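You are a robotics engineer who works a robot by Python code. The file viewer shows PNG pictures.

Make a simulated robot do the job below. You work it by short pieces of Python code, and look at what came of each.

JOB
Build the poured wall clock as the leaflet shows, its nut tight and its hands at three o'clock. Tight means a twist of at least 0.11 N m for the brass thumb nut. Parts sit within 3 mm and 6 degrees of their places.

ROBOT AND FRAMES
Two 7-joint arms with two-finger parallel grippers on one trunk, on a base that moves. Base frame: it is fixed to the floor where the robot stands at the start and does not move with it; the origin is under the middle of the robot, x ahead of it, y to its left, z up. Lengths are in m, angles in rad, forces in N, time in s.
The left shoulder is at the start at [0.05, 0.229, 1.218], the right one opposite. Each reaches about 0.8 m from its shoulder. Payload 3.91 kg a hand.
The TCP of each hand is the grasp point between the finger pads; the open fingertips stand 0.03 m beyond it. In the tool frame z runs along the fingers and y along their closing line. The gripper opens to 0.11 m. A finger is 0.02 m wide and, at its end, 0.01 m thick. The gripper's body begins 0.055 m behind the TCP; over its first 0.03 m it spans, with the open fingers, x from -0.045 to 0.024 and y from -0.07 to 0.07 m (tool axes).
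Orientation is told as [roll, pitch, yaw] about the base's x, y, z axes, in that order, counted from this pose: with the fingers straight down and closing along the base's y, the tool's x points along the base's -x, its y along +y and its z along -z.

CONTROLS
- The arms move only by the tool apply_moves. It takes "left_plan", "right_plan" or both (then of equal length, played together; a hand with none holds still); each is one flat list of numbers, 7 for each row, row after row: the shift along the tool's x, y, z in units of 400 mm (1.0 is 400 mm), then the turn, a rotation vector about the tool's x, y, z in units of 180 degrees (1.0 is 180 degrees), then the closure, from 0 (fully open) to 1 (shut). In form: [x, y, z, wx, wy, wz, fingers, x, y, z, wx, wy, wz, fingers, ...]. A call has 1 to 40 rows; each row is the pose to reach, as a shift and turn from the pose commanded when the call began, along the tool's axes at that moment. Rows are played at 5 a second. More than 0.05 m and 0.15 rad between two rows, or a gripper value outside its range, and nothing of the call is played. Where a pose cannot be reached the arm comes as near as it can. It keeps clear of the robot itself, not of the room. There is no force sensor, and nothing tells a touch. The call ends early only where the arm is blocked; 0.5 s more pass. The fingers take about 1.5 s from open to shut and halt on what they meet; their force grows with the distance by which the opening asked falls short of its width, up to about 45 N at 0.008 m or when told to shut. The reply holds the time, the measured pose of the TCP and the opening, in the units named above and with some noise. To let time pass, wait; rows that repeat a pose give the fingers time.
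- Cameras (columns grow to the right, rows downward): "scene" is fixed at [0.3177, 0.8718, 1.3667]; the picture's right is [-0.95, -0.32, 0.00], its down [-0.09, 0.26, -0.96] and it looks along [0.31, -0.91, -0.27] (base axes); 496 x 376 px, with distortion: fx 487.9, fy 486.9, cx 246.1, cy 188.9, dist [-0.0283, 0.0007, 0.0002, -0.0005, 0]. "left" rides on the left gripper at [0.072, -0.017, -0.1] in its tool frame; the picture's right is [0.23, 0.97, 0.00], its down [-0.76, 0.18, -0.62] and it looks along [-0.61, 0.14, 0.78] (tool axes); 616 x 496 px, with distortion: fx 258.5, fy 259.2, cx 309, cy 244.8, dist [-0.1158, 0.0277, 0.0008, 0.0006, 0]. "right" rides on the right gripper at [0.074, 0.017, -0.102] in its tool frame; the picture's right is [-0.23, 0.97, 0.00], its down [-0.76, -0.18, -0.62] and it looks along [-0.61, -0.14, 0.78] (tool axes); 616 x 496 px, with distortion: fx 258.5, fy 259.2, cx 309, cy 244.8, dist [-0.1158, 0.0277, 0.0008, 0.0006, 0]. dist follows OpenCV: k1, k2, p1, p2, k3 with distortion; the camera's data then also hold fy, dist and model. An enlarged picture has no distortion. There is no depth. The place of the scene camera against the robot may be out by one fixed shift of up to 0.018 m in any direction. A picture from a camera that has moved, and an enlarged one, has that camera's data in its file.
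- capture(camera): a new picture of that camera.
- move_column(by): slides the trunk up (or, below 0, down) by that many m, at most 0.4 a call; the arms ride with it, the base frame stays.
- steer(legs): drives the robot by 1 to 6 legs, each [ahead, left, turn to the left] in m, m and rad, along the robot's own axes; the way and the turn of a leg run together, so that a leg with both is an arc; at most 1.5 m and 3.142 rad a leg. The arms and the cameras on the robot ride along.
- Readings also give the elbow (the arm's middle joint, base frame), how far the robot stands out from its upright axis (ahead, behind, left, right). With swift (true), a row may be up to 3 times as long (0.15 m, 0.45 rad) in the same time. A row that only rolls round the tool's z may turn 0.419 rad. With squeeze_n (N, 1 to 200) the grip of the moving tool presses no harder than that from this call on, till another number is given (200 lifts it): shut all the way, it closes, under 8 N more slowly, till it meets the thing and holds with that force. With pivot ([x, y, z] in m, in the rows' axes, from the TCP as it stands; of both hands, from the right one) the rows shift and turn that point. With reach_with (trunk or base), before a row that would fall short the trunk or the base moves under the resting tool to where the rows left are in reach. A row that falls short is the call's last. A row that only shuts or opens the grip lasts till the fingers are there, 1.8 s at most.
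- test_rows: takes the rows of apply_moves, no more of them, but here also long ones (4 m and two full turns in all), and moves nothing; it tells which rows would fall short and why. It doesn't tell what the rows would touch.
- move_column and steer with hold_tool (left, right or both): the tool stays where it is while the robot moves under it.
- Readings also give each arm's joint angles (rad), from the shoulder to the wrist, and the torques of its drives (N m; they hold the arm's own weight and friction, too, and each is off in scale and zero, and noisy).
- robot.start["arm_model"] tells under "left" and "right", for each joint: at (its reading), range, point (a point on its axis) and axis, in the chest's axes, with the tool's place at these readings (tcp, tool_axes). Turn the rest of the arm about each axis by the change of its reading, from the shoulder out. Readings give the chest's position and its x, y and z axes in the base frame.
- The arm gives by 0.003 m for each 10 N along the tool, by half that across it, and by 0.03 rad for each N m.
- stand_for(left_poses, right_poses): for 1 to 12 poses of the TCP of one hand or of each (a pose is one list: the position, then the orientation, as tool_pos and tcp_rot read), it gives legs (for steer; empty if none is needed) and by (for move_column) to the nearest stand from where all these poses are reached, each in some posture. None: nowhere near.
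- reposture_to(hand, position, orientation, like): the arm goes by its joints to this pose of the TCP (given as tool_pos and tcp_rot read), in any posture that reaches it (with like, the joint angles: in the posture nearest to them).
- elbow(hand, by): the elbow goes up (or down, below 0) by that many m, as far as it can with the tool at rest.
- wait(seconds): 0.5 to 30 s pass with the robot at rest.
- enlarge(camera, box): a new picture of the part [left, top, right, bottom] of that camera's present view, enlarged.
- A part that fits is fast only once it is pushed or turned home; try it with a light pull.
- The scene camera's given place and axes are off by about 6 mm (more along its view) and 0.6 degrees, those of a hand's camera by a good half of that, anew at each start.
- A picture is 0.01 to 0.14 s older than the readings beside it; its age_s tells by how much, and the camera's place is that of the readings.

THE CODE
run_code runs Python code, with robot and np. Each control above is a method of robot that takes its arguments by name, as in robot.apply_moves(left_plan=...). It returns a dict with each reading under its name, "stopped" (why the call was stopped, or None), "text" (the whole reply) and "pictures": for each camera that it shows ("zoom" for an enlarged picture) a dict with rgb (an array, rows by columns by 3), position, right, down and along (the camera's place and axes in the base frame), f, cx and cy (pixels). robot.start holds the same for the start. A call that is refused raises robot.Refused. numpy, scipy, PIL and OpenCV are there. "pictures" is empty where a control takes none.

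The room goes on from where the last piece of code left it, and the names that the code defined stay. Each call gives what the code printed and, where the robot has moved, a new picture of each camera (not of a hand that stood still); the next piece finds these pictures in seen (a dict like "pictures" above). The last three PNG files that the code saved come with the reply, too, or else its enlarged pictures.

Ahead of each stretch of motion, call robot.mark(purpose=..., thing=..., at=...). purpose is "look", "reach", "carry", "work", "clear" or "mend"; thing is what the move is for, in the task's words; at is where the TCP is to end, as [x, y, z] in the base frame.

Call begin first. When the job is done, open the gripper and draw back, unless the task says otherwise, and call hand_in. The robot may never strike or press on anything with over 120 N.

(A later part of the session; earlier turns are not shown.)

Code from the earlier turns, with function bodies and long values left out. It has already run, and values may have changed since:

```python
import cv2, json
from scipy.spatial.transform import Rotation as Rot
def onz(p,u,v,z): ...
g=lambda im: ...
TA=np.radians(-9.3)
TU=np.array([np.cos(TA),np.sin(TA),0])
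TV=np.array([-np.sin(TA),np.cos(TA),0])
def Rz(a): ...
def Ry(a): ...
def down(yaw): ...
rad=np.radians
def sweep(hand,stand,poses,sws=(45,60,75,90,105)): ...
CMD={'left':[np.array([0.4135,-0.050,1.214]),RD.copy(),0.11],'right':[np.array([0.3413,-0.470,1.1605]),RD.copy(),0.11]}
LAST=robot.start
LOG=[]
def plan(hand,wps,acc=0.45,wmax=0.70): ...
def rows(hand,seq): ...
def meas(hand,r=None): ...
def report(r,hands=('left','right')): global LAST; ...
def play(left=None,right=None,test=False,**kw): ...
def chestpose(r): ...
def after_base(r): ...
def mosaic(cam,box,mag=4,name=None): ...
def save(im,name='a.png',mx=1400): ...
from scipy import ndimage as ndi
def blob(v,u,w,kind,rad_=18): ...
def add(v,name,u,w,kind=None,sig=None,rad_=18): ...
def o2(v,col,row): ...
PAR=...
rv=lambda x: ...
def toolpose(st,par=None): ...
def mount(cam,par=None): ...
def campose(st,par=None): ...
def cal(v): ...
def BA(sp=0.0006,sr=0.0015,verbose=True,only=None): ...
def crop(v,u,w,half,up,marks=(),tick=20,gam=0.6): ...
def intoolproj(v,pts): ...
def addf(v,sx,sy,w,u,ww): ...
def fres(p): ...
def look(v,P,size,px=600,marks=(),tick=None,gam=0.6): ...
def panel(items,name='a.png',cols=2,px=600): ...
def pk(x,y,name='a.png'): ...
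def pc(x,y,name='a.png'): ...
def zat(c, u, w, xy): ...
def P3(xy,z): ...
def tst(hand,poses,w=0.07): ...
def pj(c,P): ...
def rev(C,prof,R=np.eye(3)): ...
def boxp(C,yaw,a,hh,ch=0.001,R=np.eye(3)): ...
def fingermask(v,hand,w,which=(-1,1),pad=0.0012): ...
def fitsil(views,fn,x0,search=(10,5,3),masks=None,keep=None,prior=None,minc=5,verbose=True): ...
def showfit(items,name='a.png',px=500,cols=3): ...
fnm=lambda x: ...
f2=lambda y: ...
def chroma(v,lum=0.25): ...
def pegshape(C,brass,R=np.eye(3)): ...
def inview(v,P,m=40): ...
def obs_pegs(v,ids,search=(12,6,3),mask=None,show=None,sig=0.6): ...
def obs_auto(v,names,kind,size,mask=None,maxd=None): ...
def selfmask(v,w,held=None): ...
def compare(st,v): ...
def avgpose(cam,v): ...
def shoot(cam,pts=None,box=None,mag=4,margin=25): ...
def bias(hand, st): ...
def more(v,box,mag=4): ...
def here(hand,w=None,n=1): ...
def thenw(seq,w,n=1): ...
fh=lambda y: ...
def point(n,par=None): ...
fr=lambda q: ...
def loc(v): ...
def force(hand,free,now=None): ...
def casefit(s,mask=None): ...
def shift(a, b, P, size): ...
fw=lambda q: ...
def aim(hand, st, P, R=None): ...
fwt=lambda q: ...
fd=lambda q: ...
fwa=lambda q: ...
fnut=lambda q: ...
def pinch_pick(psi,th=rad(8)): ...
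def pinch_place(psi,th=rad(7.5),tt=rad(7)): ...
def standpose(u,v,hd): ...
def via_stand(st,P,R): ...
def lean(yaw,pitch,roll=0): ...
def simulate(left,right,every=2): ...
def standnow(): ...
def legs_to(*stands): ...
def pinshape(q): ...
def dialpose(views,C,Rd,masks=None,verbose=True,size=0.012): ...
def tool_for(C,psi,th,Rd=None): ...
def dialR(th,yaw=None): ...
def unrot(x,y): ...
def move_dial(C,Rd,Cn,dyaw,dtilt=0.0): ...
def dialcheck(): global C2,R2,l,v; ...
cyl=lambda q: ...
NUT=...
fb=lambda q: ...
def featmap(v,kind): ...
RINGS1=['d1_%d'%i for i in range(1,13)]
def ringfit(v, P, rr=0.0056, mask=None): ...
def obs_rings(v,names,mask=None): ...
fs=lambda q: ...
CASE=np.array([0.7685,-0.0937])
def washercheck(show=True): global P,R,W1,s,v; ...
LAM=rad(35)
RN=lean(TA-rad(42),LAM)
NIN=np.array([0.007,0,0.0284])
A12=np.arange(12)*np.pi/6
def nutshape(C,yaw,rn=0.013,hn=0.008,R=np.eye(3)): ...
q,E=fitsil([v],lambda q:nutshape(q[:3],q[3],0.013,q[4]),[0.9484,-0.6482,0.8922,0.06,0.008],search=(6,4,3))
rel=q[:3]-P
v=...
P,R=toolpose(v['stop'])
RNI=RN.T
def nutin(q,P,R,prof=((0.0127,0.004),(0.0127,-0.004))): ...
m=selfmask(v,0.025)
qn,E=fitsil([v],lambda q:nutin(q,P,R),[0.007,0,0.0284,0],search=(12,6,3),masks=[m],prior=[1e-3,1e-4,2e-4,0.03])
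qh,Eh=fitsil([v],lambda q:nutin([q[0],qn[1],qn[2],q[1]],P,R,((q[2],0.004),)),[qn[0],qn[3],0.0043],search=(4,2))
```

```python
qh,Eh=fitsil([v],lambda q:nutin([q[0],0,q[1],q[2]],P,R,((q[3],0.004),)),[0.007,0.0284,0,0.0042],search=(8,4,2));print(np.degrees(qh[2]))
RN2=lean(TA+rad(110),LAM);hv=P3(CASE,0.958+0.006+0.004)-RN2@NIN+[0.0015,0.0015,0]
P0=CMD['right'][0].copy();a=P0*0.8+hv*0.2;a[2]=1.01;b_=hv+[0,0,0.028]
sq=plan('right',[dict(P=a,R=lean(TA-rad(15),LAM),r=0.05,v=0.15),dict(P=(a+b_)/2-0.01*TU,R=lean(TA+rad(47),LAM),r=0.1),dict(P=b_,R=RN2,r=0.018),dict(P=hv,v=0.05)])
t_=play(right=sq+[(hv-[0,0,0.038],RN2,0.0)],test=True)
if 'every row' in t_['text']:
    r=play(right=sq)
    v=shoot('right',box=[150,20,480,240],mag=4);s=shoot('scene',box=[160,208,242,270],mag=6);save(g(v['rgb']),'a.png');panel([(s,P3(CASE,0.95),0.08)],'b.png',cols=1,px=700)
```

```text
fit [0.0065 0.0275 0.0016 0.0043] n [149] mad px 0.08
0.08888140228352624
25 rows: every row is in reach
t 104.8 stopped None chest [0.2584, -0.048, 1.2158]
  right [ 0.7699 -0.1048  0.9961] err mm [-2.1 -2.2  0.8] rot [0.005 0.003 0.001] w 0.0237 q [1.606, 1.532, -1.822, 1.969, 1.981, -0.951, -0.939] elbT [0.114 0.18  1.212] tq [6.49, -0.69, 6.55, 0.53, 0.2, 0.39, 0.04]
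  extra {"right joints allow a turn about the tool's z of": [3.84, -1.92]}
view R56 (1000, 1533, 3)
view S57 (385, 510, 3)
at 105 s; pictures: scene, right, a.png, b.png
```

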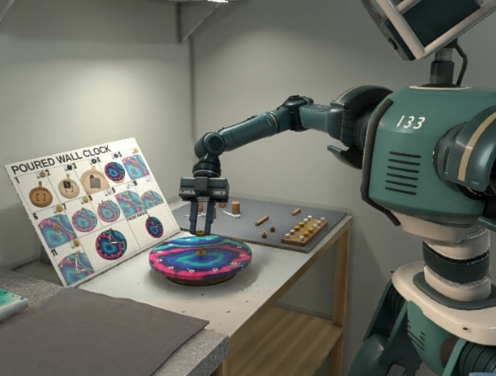

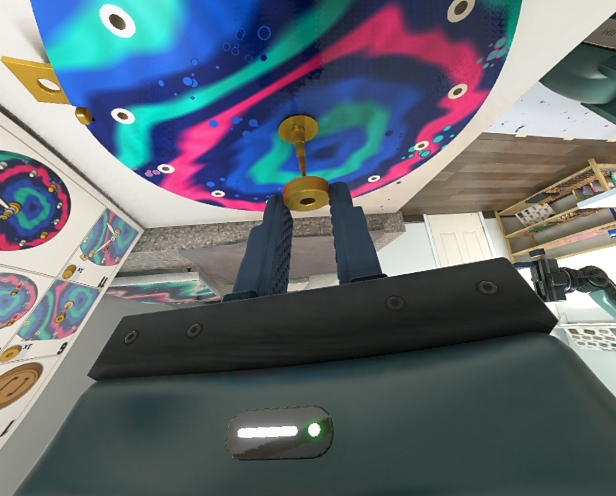

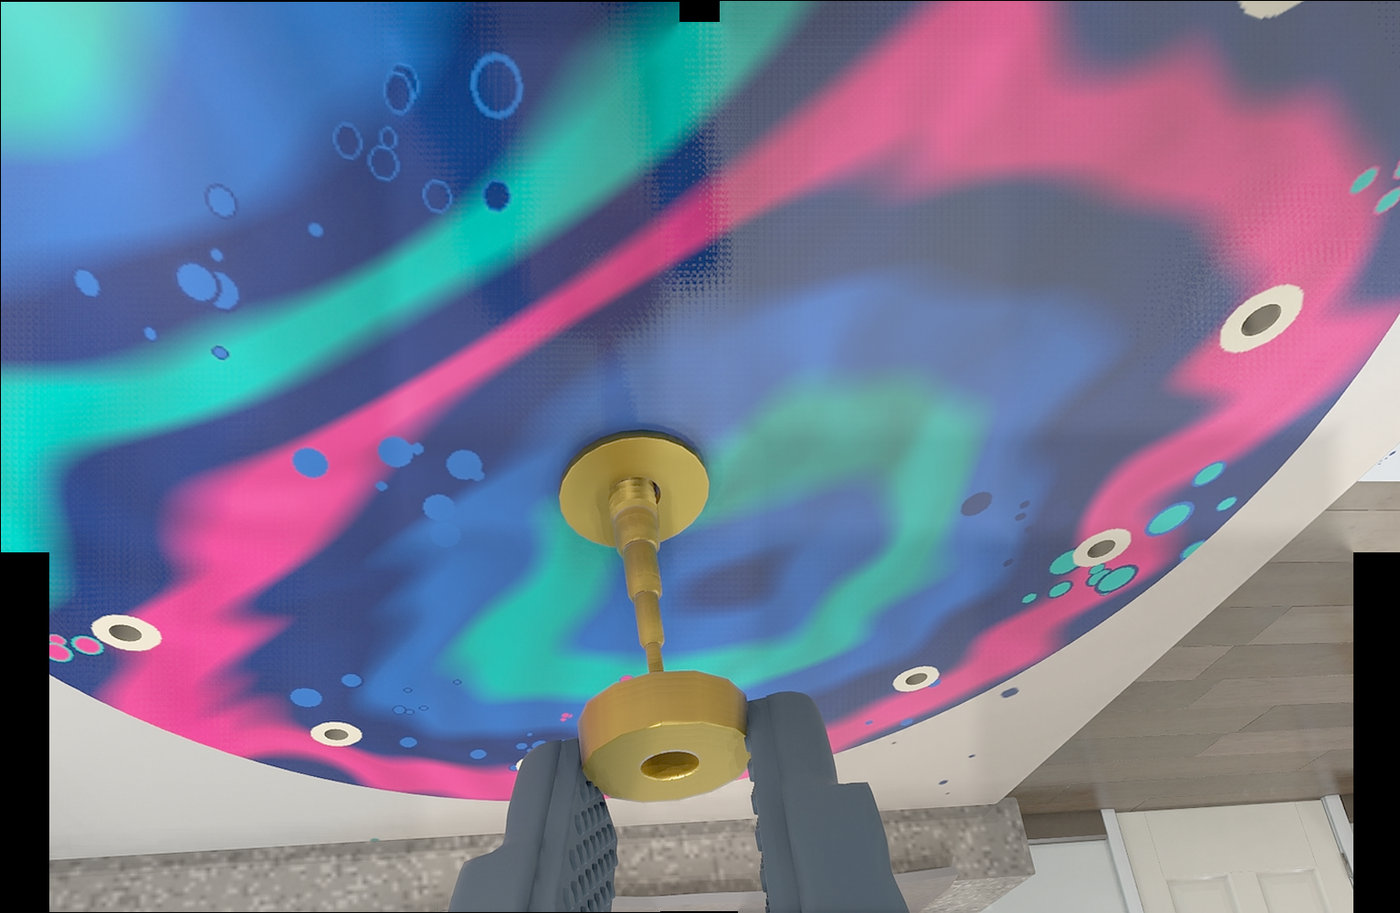

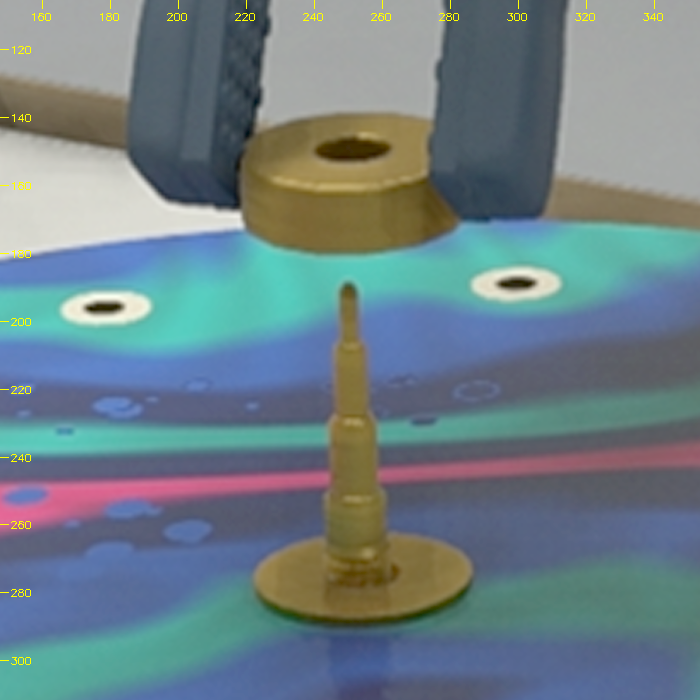

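```python
NIN=np.array([0.0065,0,0.0275])
def nutcheck(first=False,hole=True):
    global v,s,P,R,NC
    if not first: v=shoot('right',box=[90,0,500,240],mag=4);s=shoot('scene',box=[160,208,242,270],mag=6)
    m=selfmask(v,0.025);obs_rings(v,RINGS1,m);loc(v);P,R=toolpose(v['stop']);NC=P+R@NIN;it=[]
    if hole:
        f=lambda q:rev(q[:3]+[0,0,0.004],[(0.0043,0)]);q,E=fitsil([v,s],f,NC,search=(4,2));NC=q;it=[(v,f(q),E[0]),(s,f(q),E[1])]
    f=lambda q:rev(q[:3],[(0.0128,0.004),(0.0128,-0.004)]);q,E=fitsil([v,s],f,NC,search=(3,2),masks=[m,fingermask(s,'right',0.025,pad=0)]);it+=[(v,f(q),E[0]),(s,f(q),E[1])]
    print('in tool',R.T@(NC-P),R.T@(q-P),'off',1000*(NC[:2]-CASE),1000*(q[:2]-CASE),'bottom z',NC[2]-0.004,'cmd-true',1000*(CMD['right'][0]-P),'tilt',np.degrees(Rot.from_matrix(R@RN2.T).as_rotvec()))
    showfit(it,'a.png',cols=2)
nutcheck(True)
```

```text
rings ['5', '6', '7', '10', '11'] 0.00557
pose corr [ 0.6 -0.3 -0.1 -0.6  0.2 -0.3]
fit [ 0.7688 -0.0963  0.9693] n [100, 34] mad px 0.22
fit [ 0.7689 -0.0964  0.9692] n [168, 85] mad px 0.25
in tool [0.0074 0.     0.0272] [ 0.0075 -0.      0.0272] off [ 0.3388 -2.6267] [ 0.4057 -2.6902] bottom z 0.9652559684044402 cmd-true [ 1.2468  3.1464 -0.4936] tilt [0.1562 0.1173 0.0841]
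at 105 s; pictures: a.png
```

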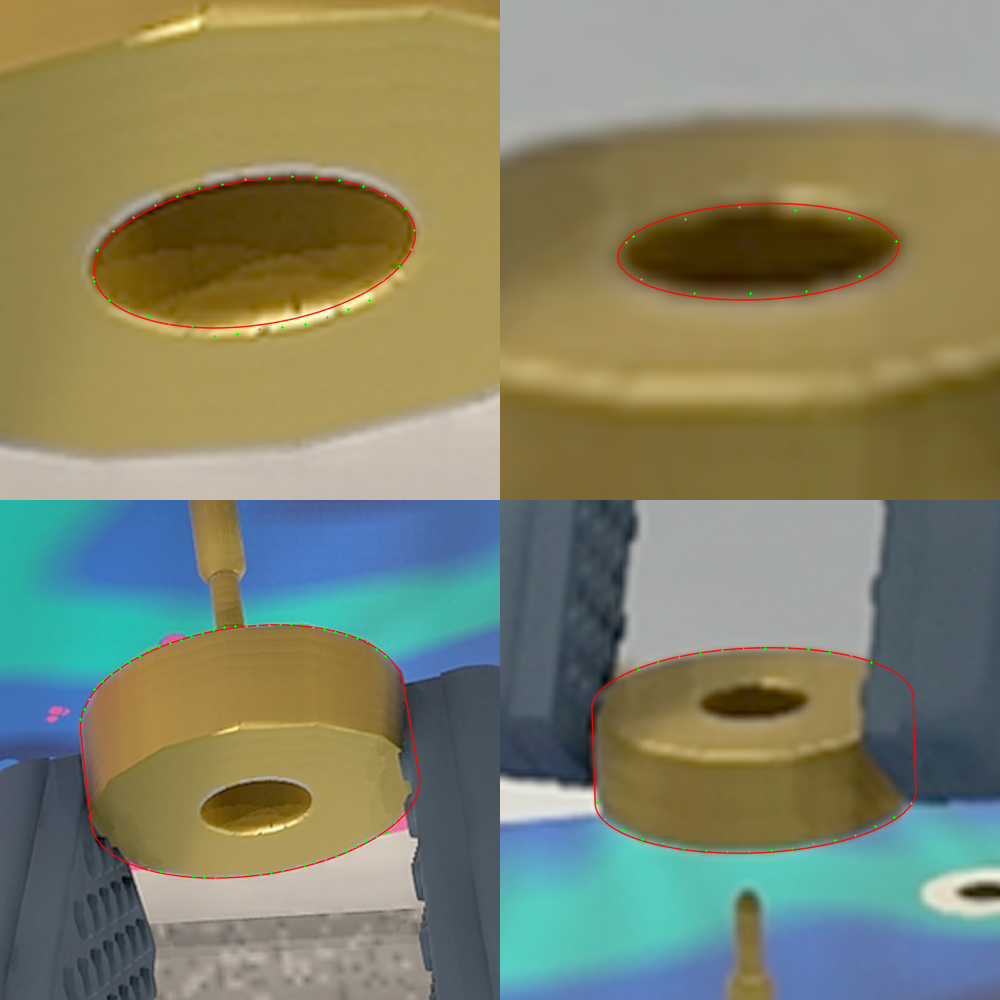

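```python
NIN=R.T@(NC-P);d=np.r_[(CASE-NC[:2])*0.85,0.9435-(NC[2]-0.004)];tg=CMD['right'][0]+d
r=play(right=plan('right',[dict(P=tg-[0,0,d[2]*0.72],v=0.03,r=0.004),dict(P=tg,v=0.03)]))
nutcheck(hole=False)
```

```text
t 106.0 stopped None chest [0.2584, -0.048, 1.2158]
  right [ 0.769  -0.1028  0.9742] err mm [-2.7 -2.5  0.7] rot [0.003 0.001 0.   ] w 0.0237 q [1.557, 1.51, -1.847, 1.953, 1.972, -0.885, -0.963] elbT [0.122 0.183 1.21 ] tq [6.64, -0.39, 6.45, 0.93, 0.2, 0.41, 0.04]
  extra {"right joints allow a turn about the tool's z of": [3.84, -1.92]}
view R58 (1113, 1909, 3)
view S59 (385, 510, 3)
rings ['5', '6', '7', '8', '10', '11', '12'] 0.00555
pose corr [ 0.6 -0.7  0.1  0.5  0.8  0.1]
fit [ 0.7681 -0.0941  0.9471] n [165, 87] mad px 0.26
in tool [0.0074 0.     0.0272] [0.0075 0.0001 0.0271] off [-0.4195 -0.2386] [-0.423  -0.3608] bottom z 0.9430369840854831 cmd-true [ 1.7045  2.9989 -0.0269] tilt [0.1687 0.1683 0.0174]
at 106 s; pictures: scene, right, a.png
```

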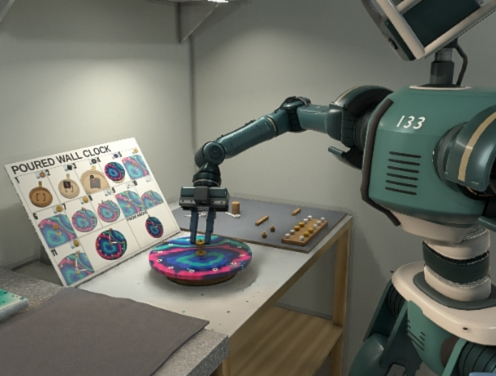

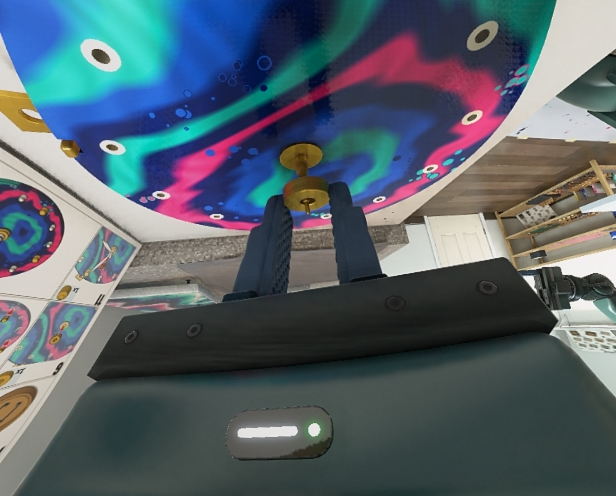

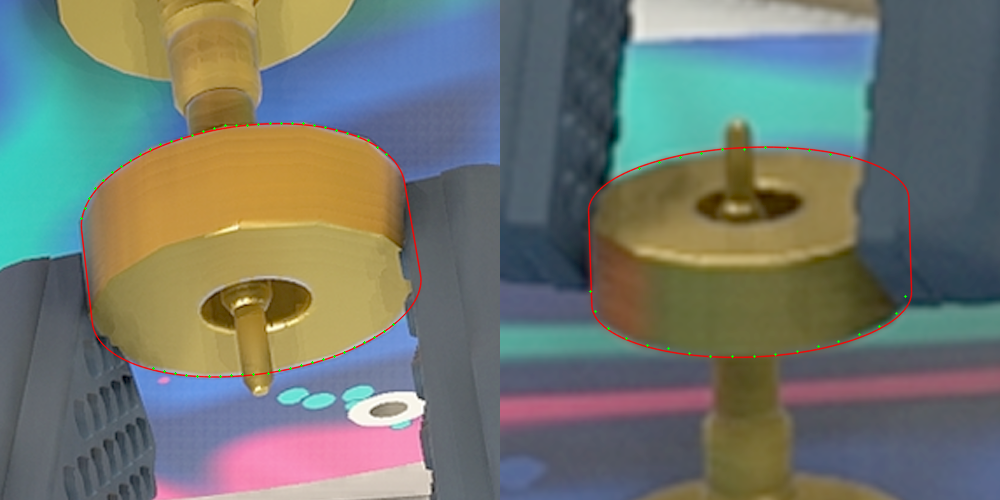

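```python
import inspect
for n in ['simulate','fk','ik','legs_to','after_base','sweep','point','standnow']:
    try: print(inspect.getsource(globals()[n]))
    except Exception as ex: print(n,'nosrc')
print(LAST['text'])
nutcheck(hole=False)
```

```text
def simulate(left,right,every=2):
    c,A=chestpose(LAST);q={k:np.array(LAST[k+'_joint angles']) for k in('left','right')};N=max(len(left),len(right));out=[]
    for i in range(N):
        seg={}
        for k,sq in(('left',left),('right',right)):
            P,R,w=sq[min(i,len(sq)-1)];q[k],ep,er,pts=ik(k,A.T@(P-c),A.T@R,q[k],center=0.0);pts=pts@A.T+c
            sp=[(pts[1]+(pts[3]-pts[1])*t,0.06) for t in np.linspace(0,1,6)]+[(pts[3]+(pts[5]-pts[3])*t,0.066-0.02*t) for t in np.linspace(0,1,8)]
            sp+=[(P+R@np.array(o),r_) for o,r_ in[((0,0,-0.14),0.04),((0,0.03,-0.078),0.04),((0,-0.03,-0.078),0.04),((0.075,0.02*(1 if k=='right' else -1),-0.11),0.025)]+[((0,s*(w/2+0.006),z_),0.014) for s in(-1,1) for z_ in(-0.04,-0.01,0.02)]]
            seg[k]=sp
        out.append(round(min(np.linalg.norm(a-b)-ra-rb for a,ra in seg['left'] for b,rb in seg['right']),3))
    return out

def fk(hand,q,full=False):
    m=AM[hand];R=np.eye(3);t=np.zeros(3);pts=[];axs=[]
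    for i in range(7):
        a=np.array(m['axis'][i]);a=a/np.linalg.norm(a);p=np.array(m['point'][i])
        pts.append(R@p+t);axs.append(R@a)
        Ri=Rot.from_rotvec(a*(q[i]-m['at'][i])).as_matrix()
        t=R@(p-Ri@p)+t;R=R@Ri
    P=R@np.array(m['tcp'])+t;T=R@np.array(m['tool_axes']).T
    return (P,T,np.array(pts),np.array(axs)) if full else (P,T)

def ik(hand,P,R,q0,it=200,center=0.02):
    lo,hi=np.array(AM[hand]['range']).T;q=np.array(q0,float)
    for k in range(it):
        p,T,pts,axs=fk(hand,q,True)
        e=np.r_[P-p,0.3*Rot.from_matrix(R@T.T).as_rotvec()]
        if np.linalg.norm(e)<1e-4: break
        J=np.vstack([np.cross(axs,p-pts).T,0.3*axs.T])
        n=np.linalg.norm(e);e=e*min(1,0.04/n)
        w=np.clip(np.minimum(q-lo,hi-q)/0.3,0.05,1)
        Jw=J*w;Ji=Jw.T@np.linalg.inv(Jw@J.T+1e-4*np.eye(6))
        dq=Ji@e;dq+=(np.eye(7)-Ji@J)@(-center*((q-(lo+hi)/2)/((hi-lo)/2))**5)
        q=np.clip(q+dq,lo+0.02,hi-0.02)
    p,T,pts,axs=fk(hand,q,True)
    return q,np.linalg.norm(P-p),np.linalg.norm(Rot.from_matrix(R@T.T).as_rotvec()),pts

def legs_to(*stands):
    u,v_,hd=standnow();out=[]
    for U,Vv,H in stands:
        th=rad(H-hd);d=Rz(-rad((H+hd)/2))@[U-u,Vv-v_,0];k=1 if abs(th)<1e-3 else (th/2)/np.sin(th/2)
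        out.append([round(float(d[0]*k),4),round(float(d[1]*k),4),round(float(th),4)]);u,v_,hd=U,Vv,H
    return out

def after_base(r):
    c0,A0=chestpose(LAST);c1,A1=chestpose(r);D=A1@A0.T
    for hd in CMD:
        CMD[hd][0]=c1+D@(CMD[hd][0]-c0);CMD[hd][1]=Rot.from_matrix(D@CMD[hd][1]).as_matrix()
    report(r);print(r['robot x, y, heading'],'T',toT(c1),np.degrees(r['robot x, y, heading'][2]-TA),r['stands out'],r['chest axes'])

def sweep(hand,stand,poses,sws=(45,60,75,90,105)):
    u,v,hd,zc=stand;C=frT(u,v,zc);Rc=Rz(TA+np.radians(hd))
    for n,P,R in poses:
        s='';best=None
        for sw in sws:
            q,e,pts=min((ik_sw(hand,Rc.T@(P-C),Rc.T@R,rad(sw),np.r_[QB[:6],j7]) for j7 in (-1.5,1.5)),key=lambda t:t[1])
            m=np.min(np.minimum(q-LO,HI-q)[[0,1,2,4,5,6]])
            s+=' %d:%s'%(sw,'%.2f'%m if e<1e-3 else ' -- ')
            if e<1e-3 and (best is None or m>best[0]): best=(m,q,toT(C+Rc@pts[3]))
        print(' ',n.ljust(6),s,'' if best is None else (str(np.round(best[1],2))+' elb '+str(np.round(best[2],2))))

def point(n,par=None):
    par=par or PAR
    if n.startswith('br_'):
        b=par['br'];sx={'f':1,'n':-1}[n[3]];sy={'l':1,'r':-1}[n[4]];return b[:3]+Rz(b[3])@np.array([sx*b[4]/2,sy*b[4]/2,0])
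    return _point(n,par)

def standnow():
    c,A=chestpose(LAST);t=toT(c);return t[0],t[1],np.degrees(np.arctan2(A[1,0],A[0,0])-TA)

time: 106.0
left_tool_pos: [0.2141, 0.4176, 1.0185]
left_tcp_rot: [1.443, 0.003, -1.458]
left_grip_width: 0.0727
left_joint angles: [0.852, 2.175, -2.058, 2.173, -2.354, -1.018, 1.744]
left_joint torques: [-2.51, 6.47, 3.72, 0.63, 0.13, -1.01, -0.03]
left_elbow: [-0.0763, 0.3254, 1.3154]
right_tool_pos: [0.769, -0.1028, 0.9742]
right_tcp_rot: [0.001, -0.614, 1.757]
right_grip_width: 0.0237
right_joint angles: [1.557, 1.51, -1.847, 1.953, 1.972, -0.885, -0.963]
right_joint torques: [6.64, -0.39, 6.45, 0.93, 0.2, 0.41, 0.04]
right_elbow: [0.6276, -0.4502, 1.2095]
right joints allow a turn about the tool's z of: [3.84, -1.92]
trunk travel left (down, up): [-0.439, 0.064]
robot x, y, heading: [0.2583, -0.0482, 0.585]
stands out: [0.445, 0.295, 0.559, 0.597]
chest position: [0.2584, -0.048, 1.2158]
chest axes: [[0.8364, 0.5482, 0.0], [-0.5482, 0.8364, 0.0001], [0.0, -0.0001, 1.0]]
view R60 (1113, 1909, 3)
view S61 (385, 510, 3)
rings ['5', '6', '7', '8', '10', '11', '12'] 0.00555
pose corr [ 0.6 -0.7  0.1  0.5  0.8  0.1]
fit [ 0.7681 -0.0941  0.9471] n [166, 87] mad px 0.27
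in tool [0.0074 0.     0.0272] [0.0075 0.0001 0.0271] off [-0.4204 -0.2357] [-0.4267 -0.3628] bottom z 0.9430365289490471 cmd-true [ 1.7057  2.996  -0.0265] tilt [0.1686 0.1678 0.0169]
at 106 s; pictures: a.png
```

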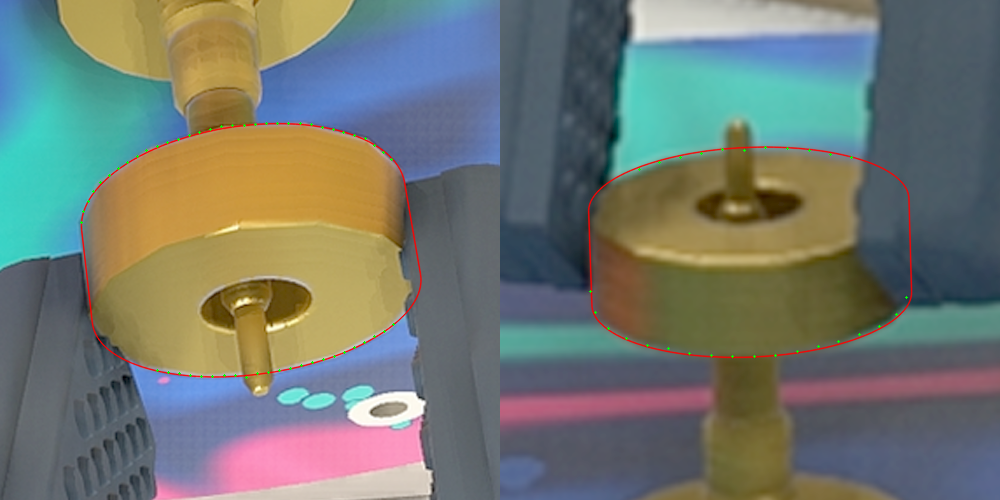

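```python
FREE=LAST
robot.mark(purpose='carry',thing='brass thumb nut',at=[float(x) for x in CMD['right'][0]+[0.0005,0.0003,-0.0165]])
P0=CMD['right'][0].copy()
r=play(right=plan('right',[dict(P=P0+[0.0005,0.0003,-0.0085],v=0.03)]),squeeze_n=25)
nutcheck(hole=False)
print(force('right',FREE))
```

```text
t 106.7 stopped None chest [0.2584, -0.0481, 1.2158]
  right [ 0.7709 -0.1022  0.9657] err mm [-1.3 -2.2  0.7] rot [ 0.003 -0.    -0.   ] w 0.0237 q [1.538, 1.499, -1.855, 1.939, 1.976, -0.862, -0.981] elbT [0.122 0.19  1.21 ] tq [6.64, -0.25, 6.55, 0.87, 0.18, 0.42, 0.05]
  extra {"right joints allow a turn about the tool's z of": [4.014, -1.92]}
view R62 (1113, 1909, 3)
view S63 (385, 510, 3)
rings ['5', '6', '7', '8', '10', '11', '12'] 0.00556
pose corr [ 0.2 -0.3  0.1  0.6  0.7  0.9]
fit [ 0.7691 -0.0936  0.9384] n [164, 89] mad px 0.26
in tool [0.0074 0.     0.0272] [0.0075 0.     0.0272] off [0.5811 0.1854] [0.6058 0.1264] bottom z 0.9344540254248312 cmd-true [1.2273 2.8839 0.0576] tilt [0.1917 0.099  0.0699]
(array([-0. ,  0.3, -0.3]), array([0.  , 0.02, 0.02]))
at 107 s; pictures: scene, right, a.png
```

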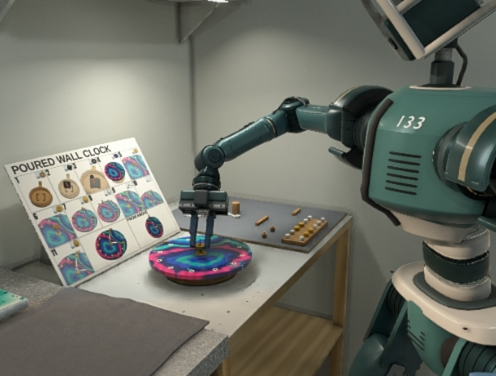

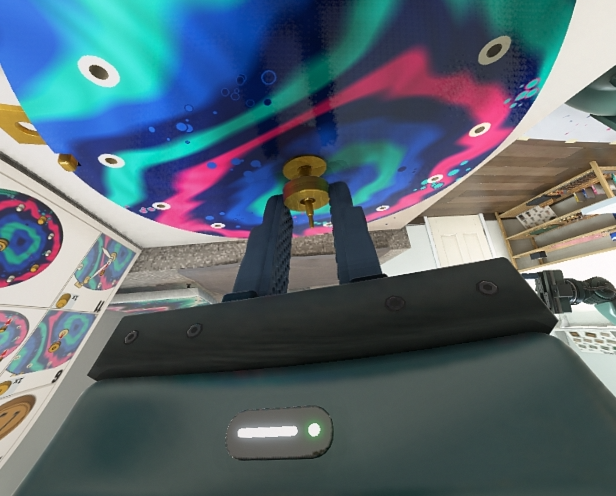

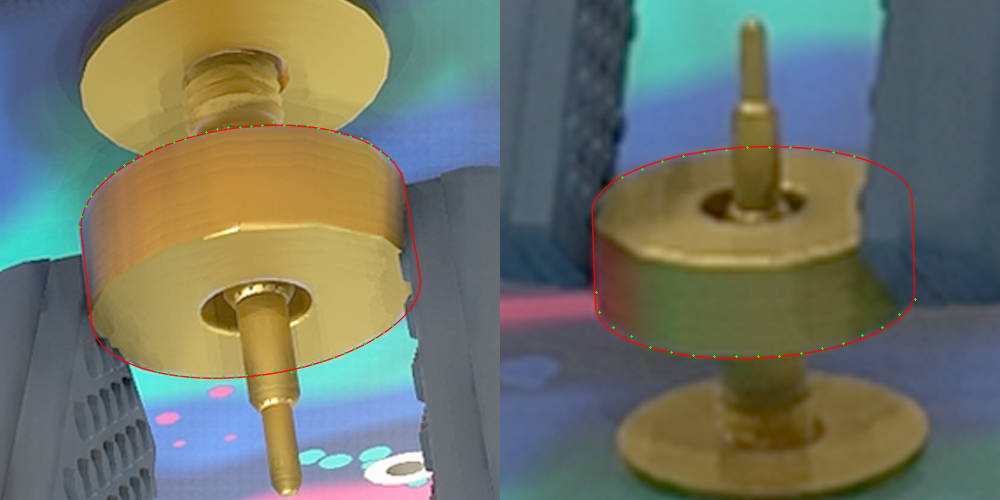

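```python
P0=CMD['right'][0].copy()
r=play(right=plan('right',[dict(P=P0+[-0.0005,-0.0002,-0.003],v=0.03,r=0.001),dict(P=P0+[-0.0006,-0.0002,-0.0085],v=0.02)]),squeeze_n=25)
nutcheck(hole=False)
print(force('right',FREE))
```

```text
t 107.4 stopped None chest [0.2572, -0.0475, 1.2218]
  right [ 0.7709 -0.1019  0.958 ] err mm [-0.7 -1.7  1.5] rot [ 0.003 -0.    -0.   ] w 0.0237 q [1.515, 1.485, -1.871, 1.925, 1.977, -0.827, -1.0] elbT [0.125 0.191 1.214] tq [6.04, -0.43, 5.73, 0.38, 0.09, 0.27, -0.03]
  extra {"right joints allow a turn about the tool's z of": [4.014, -1.92]}
view R64 (1113, 1909, 3)
view S65 (385, 510, 3)
rings ['5', '6', '7', '8', '11', '12'] 0.00553
pose corr [ 0.2 -1.2 -0.1  0.4  1.1  0.8]
fit [ 0.7688 -0.0936  0.9316] n [168, 86] mad px 0.23
in tool [0.0074 0.     0.0272] [0.0075 0.     0.0273] off [0.2456 0.0187] [0.2727 0.0572] bottom z 0.9276834767463928 cmd-true [ 0.9743  2.8532 -1.6717] tilt [0.1942 0.0913 0.022 ]
(array([-1.1,  0.4,  2.2]), array([-0.12, -0.18, -0.18]))
at 107 s; pictures: scene, right, a.png
```

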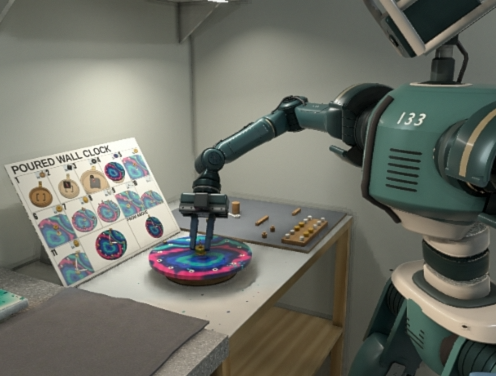

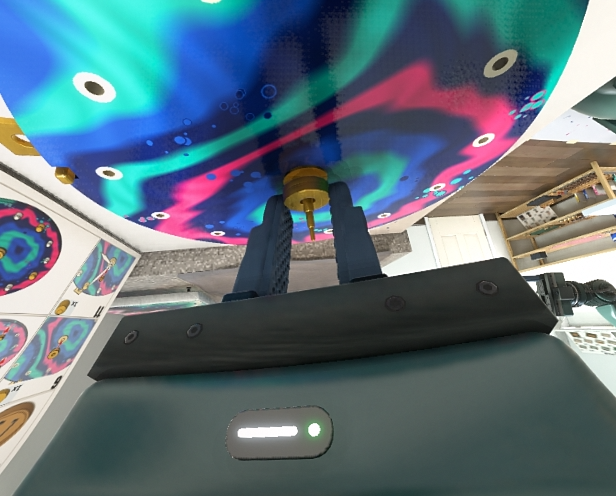

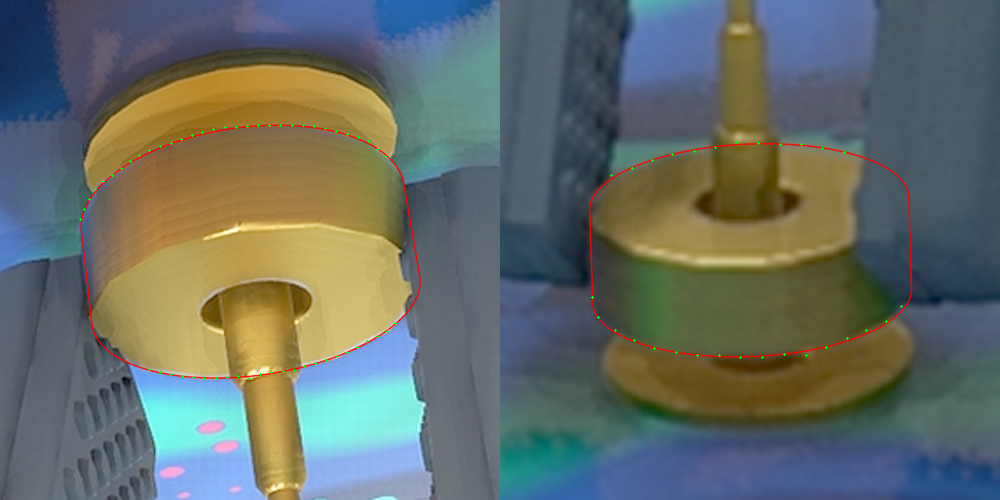

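```python
NC0=np.array([CASE[0],CASE[1],0.9317]);b=np.array([0.001,0.00285,0.0])
seq=here('right',0.036)
seq[0]=(seq[0][0],seq[0][1],0.036)
ts=np.array([0.08,0.26,0.48,0.70,0.9,1.0])
for t in ts:
    Rt=lean(TA+rad(110),LAM*(1-t));nin=(1-t)*NIN+t*np.array([0,0,0.027])
    seq.append((NC0-Rt@nin+b+[0,0,0.001*np.sin(np.pi*t)],Rt,0.036))
for Pp,Rr,w_ in seq: print(np.round(Pp,4), round(min((Pp-b+Rr@np.array([x,0,0.03]))[2] for x in(-.01,.01)),4))
play(right=seq,test=True)
```

```text
[ 0.7716 -0.1002  0.9565] 0.9262
[ 0.7712 -0.0994  0.9586] 0.9279
[ 0.7708 -0.0976  0.9593] 0.9279
[ 0.7704 -0.0955  0.9597] 0.928
[ 0.77   -0.0935  0.9595] 0.9282
[ 0.7697 -0.0917  0.959 ] 0.9285
[ 0.7695 -0.0908  0.9587] 0.9287
7 rows: every row is in reach
at 107 s; pictures: scene
```

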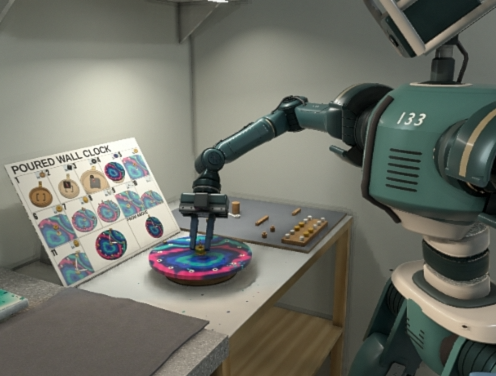

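```python
robot.mark(purpose='reach',thing='brass thumb nut',at=[float(x) for x in seq[-1][0]])
r=play(right=seq,squeeze_n=25)
def nutfree(z0,w,show=True,full=False):
    global v,s,P,R,NC
    v=shoot('right',box=[90,0,500,240] if not full else [0,0,616,260],mag=4);s=shoot('scene',box=[160,208,242,270],mag=6)
    m=selfmask(v,w);obs_rings(v,RINGS1,m);loc(v);P,R=toolpose(v['stop'])
    f=lambda q:rev(q[:3],[(0.0128,0.004),(0.0128,-0.004)]);q,E=fitsil([v,s],f,np.r_[CASE[:2],z0+0.004],search=(5,3,2),masks=[m,fingermask(s,'right',w,pad=0)]);NC=q
    print('nut in tool',1000*R.T@(q-P),'nut off',1000*(q[:2]-CASE),'bottom z %.4f'%(q[2]-0.004),'tip off',1000*((P+0.027*R[:,2])[:2]-CASE),'cmd-true',1000*(CMD['right'][0]-P),'tool z',np.degrees(R[:2,2]))
    if show: showfit([(v,f(q),E[0]),(s,f(q),E[1])],'a.png',cols=2)
nutfree(0.9277,0.036)
print(LAST["right joints allow a turn about the tool's z of"])
```

```text
t 109.5 stopped None chest [0.259, -0.0466, 1.2184]
  right [ 0.7658 -0.0917  0.959 ] err mm [-3.7 -0.9  0.3] rot [-0.003 -0.005 -0.005] w 0.0365 q [1.712, 1.18, -1.972, 1.981, 1.504, -1.302, -0.374] elbT [0.174 0.273 1.229] tq [10.07, -1.1, 6.11, 0.56, -0.14, 0.0, 0.02]
  extra {"right joints allow a turn about the tool's z of": [3.316, -2.618]}
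view R66 (1113, 1909, 3)
view S67 (385, 510, 3)
rings ['1', '4', '5', '12'] 0.00556
pose corr [ 0.9 -1.1  0.1  0.2  3.3  0.4]
fit [ 0.769  -0.0937  0.9315] n [258, 123] mad px 0.26
nut in tool [ 0.9034 -0.8494 27.7089] nut off [ 0.4731 -0.0254] bottom z 0.9275 tip off [-0.529  0.709] cmd-true [ 1.6002  2.0825 -0.5076] tool z [ 0.1512 -0.1241]
[3.316, -2.618]
at 110 s; pictures: scene, right, a.png
```

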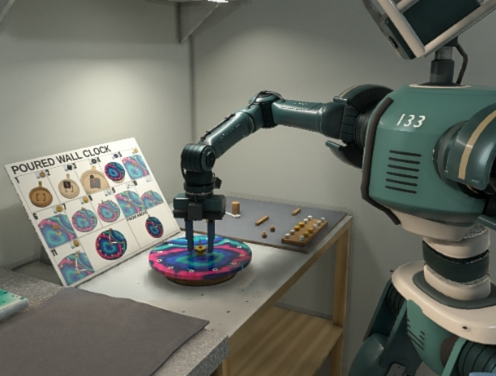

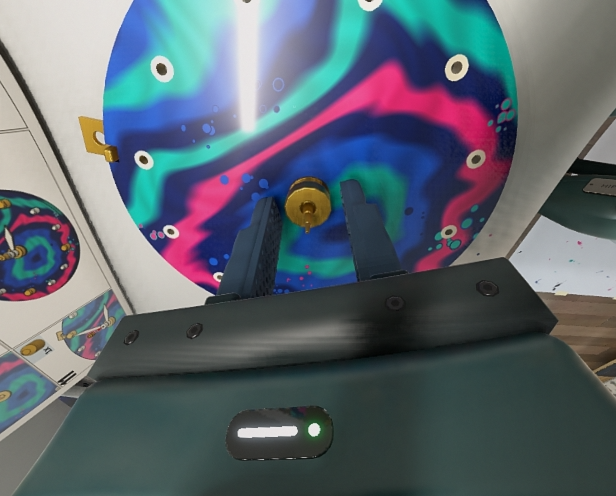

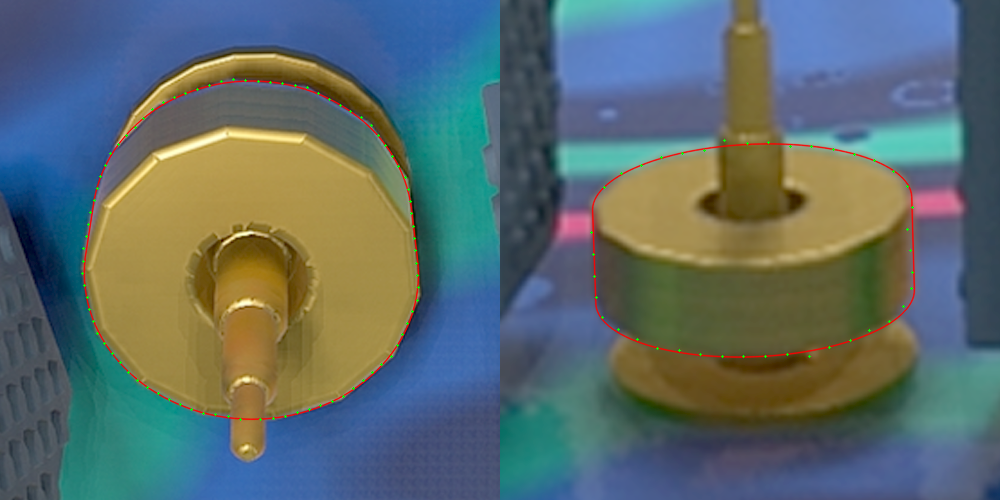

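```python
AX=np.array([NC[0],NC[1]])
Pt=CMD['right'][0]+np.r_[AX-(P+0.027*R[:,2])[:2],-0.0003];Rv=CMD['right'][1].copy()
def rollrows(P0,R0,ang,dz,w,mx=0.41):
    # eased pure rolls about the tool's z
    n=int(np.ceil(abs(ang)/mx+0.9));st=np.ones(n);st[0]=st[-1]=0.55;st*=ang/st.sum();a=np.cumsum(st)
    return [(P0+[0,0,dz*x/ang],R0@Rz(x),w) for x in a]
sq=[(Pt,Rv,0.036),(Pt,Rv,0.0),(Pt+[0,0,-0.001],Rv,0.0)]
sq+=rollrows(sq[-1][0],Rv,3.15,-0.0006,0.0)
robot.mark(purpose='work',thing='brass thumb nut',at=[float(x) for x in sq[-1][0]])
v_prev,s_prev=v,s
try:
    r=play(right=sq,squeeze_n=9)
    nutfree(0.927,0.025,full=True)
    print(LAST["right joints allow a turn about the tool's z of"])
except robot.Refused as ex: print('refused',ex)
```

```text
t 113.5 stopped None chest [0.2591, -0.0479, 1.2158]
  right [ 0.7701 -0.0941  0.9572] err mm [-0.4 -2.5  0.4] rot [-0.005  0.    -0.004] w 0.0238 q [1.709, 1.183, -1.963, 1.972, 1.513, -1.311, 2.765] elbT [0.173 0.272 1.227] tq [8.69, -1.97, 5.88, 0.7, -0.04, 0.63, 0.06]
  extra {"right joints allow a turn about the tool's z of": [0.175, -5.76]}
view R68 (1218, 2806, 3)
view S69 (385, 510, 3)
rings ['5', '6', '7', '10', '11', '12'] 0.00554
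pose corr [-1.1 -0.4  0.5  0.1 -2.   3. ]
fit [ 0.7684 -0.0932  0.9312] n [143, 72] mad px 0.28
nut in tool [ 1.3506 -0.0444 26.6433] nut off [-0.0815  0.5464] bottom z 0.9272 tip off [ 0.2006 -0.7765] cmd-true [ 1.8534  2.7959 -1.0803] tool z [ 0.1103 -0.204 ]
[0.175, -5.76]
at 114 s; pictures: scene, right, a.png
```

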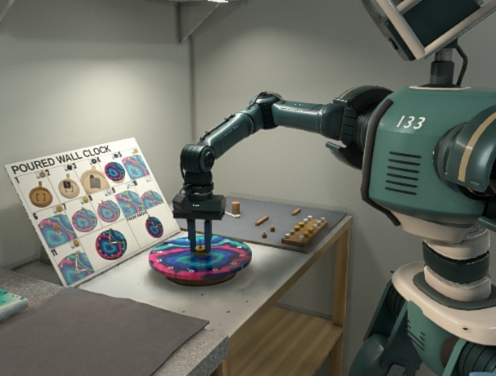

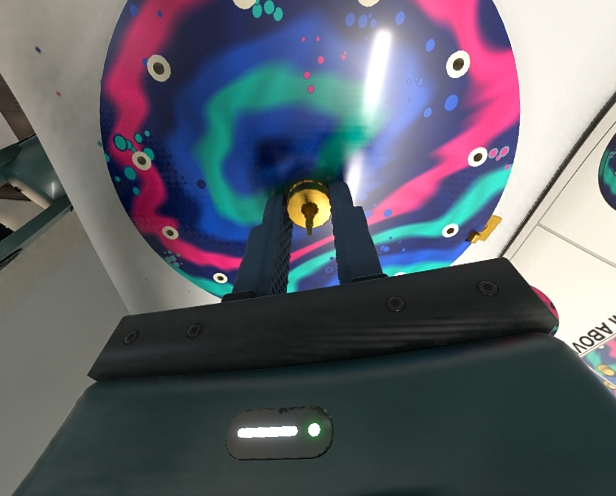

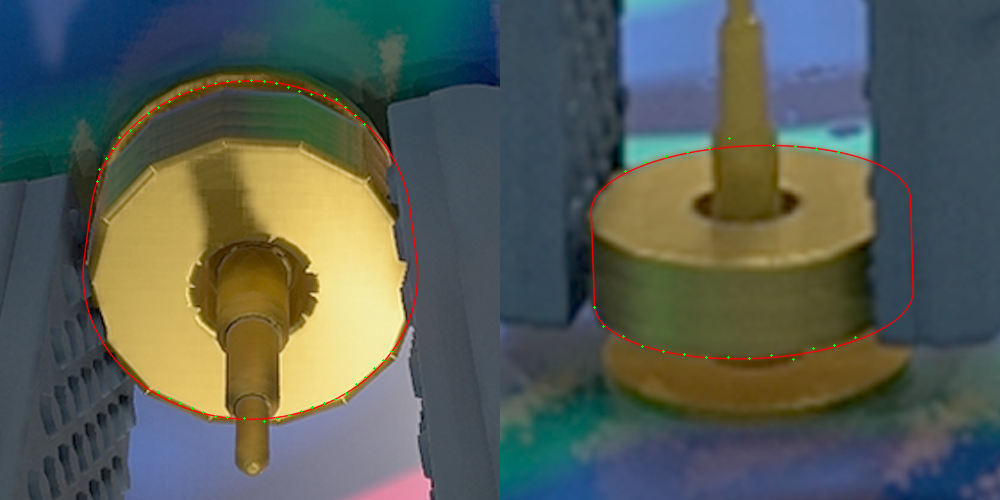

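```python
def colprof(sv,xoffs=(-0.008,-0.005,0.005,0.008)):
    c=cal(sv);rt=c['right'].copy();rt[2]=0;rt/=np.linalg.norm(rt);al=c['along'].copy();al[2]=0;al/=np.linalg.norm(al)
    zs=np.arange(0.945,0.916,-0.00005);xs=np.arange(-0.016,0.016,0.00005)
    X,Z=np.meshgrid(xs,zs);Q=np.r_[AX,0]-0.0126*al+X[...,None]*rt+Z[...,None]*[0,0,1];uv=pj(c,Q.reshape(-1,3)).reshape(*X.shape,2).astype(np.float32)
    return cv2.remap(sv['rgb'],uv[...,0],uv[...,1],cv2.INTER_CUBIC),zs,xs
def nutz(sv):
    im,zs,xs=colprof(sv);pr=im[:,np.abs(xs)<0.003].astype(float).mean(1).sum(1);gd=ndi.gaussian_filter1d(pr,4,order=1)
    k=np.argmin(np.where((zs<0.938)&(zs>0.928),gd,0));return zs[k],im
a,ia=nutz(s_prev);b_,ib=nutz(s);print(a,b_)
save(np.hstack([g(ia),g(ib)]),'a.png')
print(force('right',LOG[-2]))
```

```text
0.935250000000001 0.9347500000000011
(array([-0.4, -3.4,  4.2]), array([ 0.  , -0.03,  0.04]))
at 114 s; pictures: a.png
```

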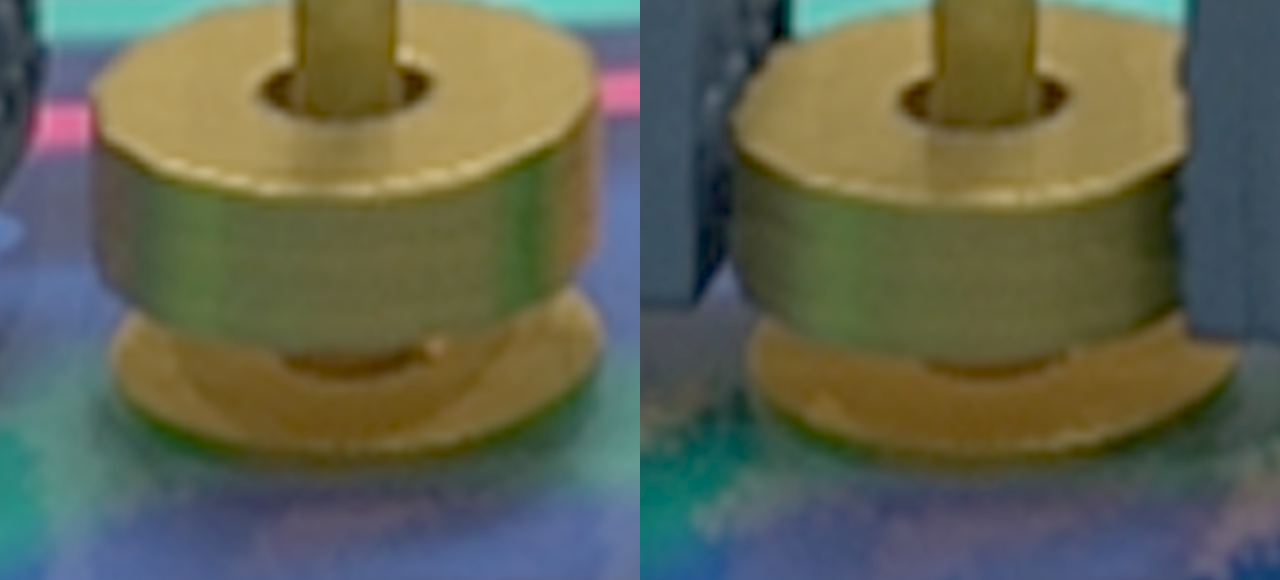

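```python
Pt=CMD['right'][0]+[0,0,0.001];Rv=CMD['right'][1].copy()
sq=[(CMD['right'][0].copy(),Rv,0.034)]+rollrows(CMD['right'][0].copy(),Rv,-5.65,0.0008,0.034)
robot.mark(purpose='work',thing='brass thumb nut',at=[float(x) for x in sq[-1][0]])
try:
    r=play(right=sq,squeeze_n=9)
    nutfree(0.927,0.034,full=True)
    print(LAST["right joints allow a turn about the tool's z of"],nutz(s)[0])
    C1,R1=dialpose([v,s],PAR['d1'][:3],Rz(PAR['d1'][3]))
except robot.Refused as ex: print('refused',ex)
```

```text
t 117.4 stopped None chest [0.2583, -0.0471, 1.2168]
  right [ 0.7691 -0.0929  0.9589] err mm [-1.4 -1.3  1.3] rot [-0.005 -0.001  0.009] w 0.0337 q [1.731, 1.175, -1.997, 1.972, 1.517, -1.297, -2.894] elbT [0.174 0.273 1.23 ] tq [9.6, -1.59, 6.41, 0.42, -0.07, -0.02, 0.05]
  extra {"right joints allow a turn about the tool's z of": [5.76, 0.0]}
view R70 (1218, 2806, 3)
view S71 (385, 510, 3)
rings ['1', '6', '7', '8', '11', '12'] 0.00556
pose corr [ 0.2 -0.4 -0.1  1.1  0.5 -0.8]
fit [ 0.7687 -0.094   0.9309] n [257, 49] mad px 0.33
nut in tool [-0.342  -0.1983 26.9571] nut off [ 0.203  -0.3175] bottom z 0.9269 tip off [ 0.5298 -0.0952] cmd-true [ 1.4759  2.1011 -0.2158] tool z [ 0.0077 -0.2329]
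[5.76, 0.0] 0.9348500000000011
dial [ 0.7685 -0.0932  0.9211] tilt 0.06 toward -70.0 yaw -17.45 n [6, 4] mad 0.19
at 117 s; pictures: scene, right, a.png
```

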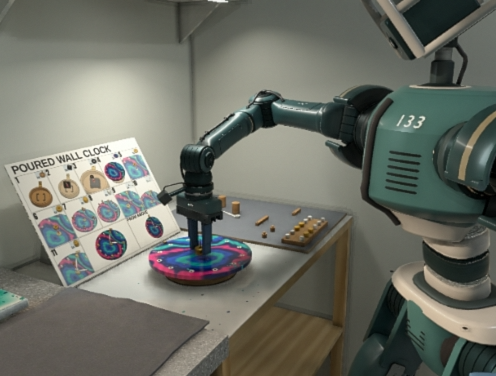

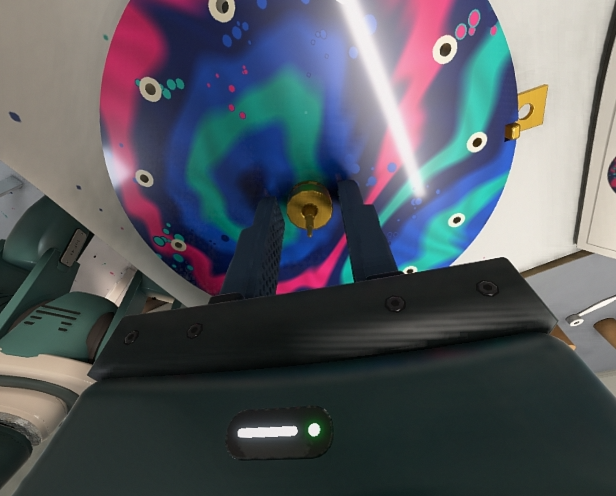

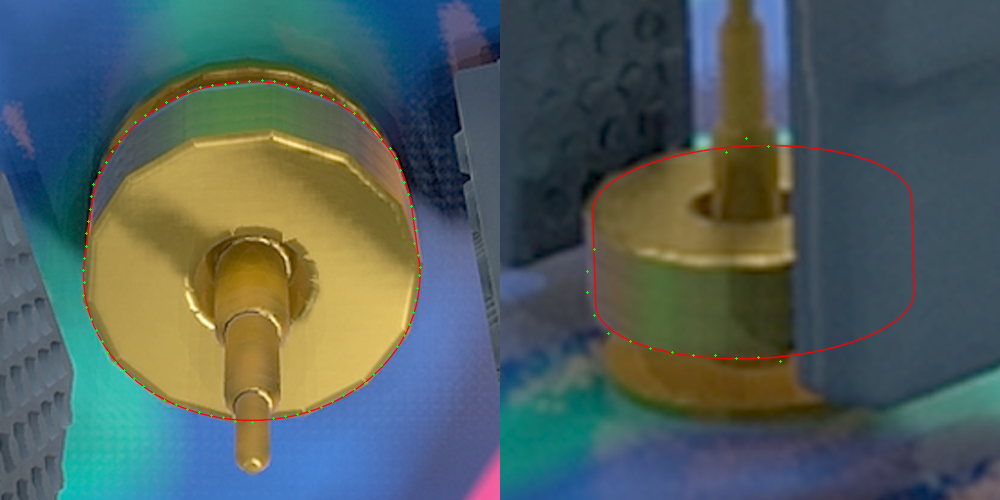

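```python
def screw(ang=5.65,pre=0.0006,sqn=9,dxy=(0,0),dz0=0.0,pitch=0.00125):
    Pt=CMD['right'][0]+[dxy[0],dxy[1],dz0];Rv=CMD['right'][1].copy();sq=[]
    if np.linalg.norm(Pt-CMD['right'][0])>1e-6: sq.append((Pt,Rv,CMD['right'][2]))
    sq+=[(Pt,Rv,0.0)]
    rr=rollrows(Pt,Rv,ang,-pitch*ang/2/np.pi,0.0);rr=[(p-[0,0,pre*min(1,(i+1)/2)],R_,w_) for i,(p,R_,w_) in enumerate(rr)]
    sq+=rr;robot.mark(purpose='work',thing='brass thumb nut',at=[float(x) for x in sq[-1][0]])
    return play(right=sq,squeeze_n=sqn)
def windback(ang=5.65,up=0.0006):
    Pt=CMD['right'][0].copy();Rv=CMD['right'][1].copy()
    sq=[(Pt,Rv,0.033)]+rollrows(Pt,Rv,-ang,up,0.033)
    robot.mark(purpose='work',thing='brass thumb nut',at=[float(x) for x in sq[-1][0]])
    return play(right=sq,squeeze_n=9)
def tq(n=12):
    return np.mean([robot.capture(camera='left')['right_joint torques'] for i in range(n)],0)
print('free',np.round(tq(),3))
r=screw()
nutfree(0.9258,0.025,full=True);print('top',nutz(s)[0],'tq',np.round(tq(),3))
C1,R1=dialpose([v,s],PAR['d1'][:3],Rz(PAR['d1'][3]))
```

```text
Traceback (most recent call last):
  File "code96", line 15, in <module>
    print('free',np.round(tq(),3))
                          ~~^^
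  File "code96", line 14, in tq
    return np.mean([robot.capture(camera='left')['right_joint torques'] for i in range(n)],0)
                    ~~~~~~~~~~~~~~~~~~~~~~~~~~~~^^^^^^^^^^^^^^^^^^^^^^^
KeyError: 'right_joint torques'
at 117 s; pictures: none, as the robot has not moved
```

```python
c_=robot.capture(camera='right'); print(c_.keys()); print(c_['text'])
```

```text
dict_keys(['stopped', 'text', 'taken', 'pictures'])
taken
at 117 s; pictures: none, as the robot has not moved
```

```python
r=screw()
nutfree(0.9258,0.025,full=True);print('top',nutz(s)[0])
C1,R1=dialpose([v,s],PAR['d1'][:3],Rz(PAR['d1'][3]))
```

```text
t 121.7 stopped None chest [0.2584, -0.0465, 1.2203]
  right [ 0.7689 -0.0925  0.9556] err mm [-1.6 -0.9 -0.3] rot [ 0.002  0.    -0.002] w 0.0239 q [1.672, 1.182, -1.939, 1.97, 1.501, -1.302, 2.765] elbT [0.173 0.27  1.226] tq [9.02, -0.44, 4.88, -0.1, -0.3, -0.52, 0.03]
  extra {"right joints allow a turn about the tool's z of": [0.175, -5.76]}
view R72 (1218, 2806, 3)
view S73 (385, 510, 3)
rings ['5', '6', '7', '10', '11', '12'] 0.00553
pose corr [-0.4 -1.   1.  -0.8 -2.6  2.8]
fit [ 0.7684 -0.093   0.9303] n [145, 74] mad px 0.31
nut in tool [-0.0196  0.011  26.3704] nut off [-0.0606  0.7223] bottom z 0.9263 tip off [-0.0739  0.7403] cmd-true [ 2.1247  1.4021 -0.8065] tool z [0.1035 0.0568]
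top 0.9336000000000012
dial [ 0.7684 -0.0932  0.9211] tilt 0.11 toward -77.0 yaw -17.45 n [6, 3] mad 0.25
at 122 s; pictures: scene, right, a.png
```

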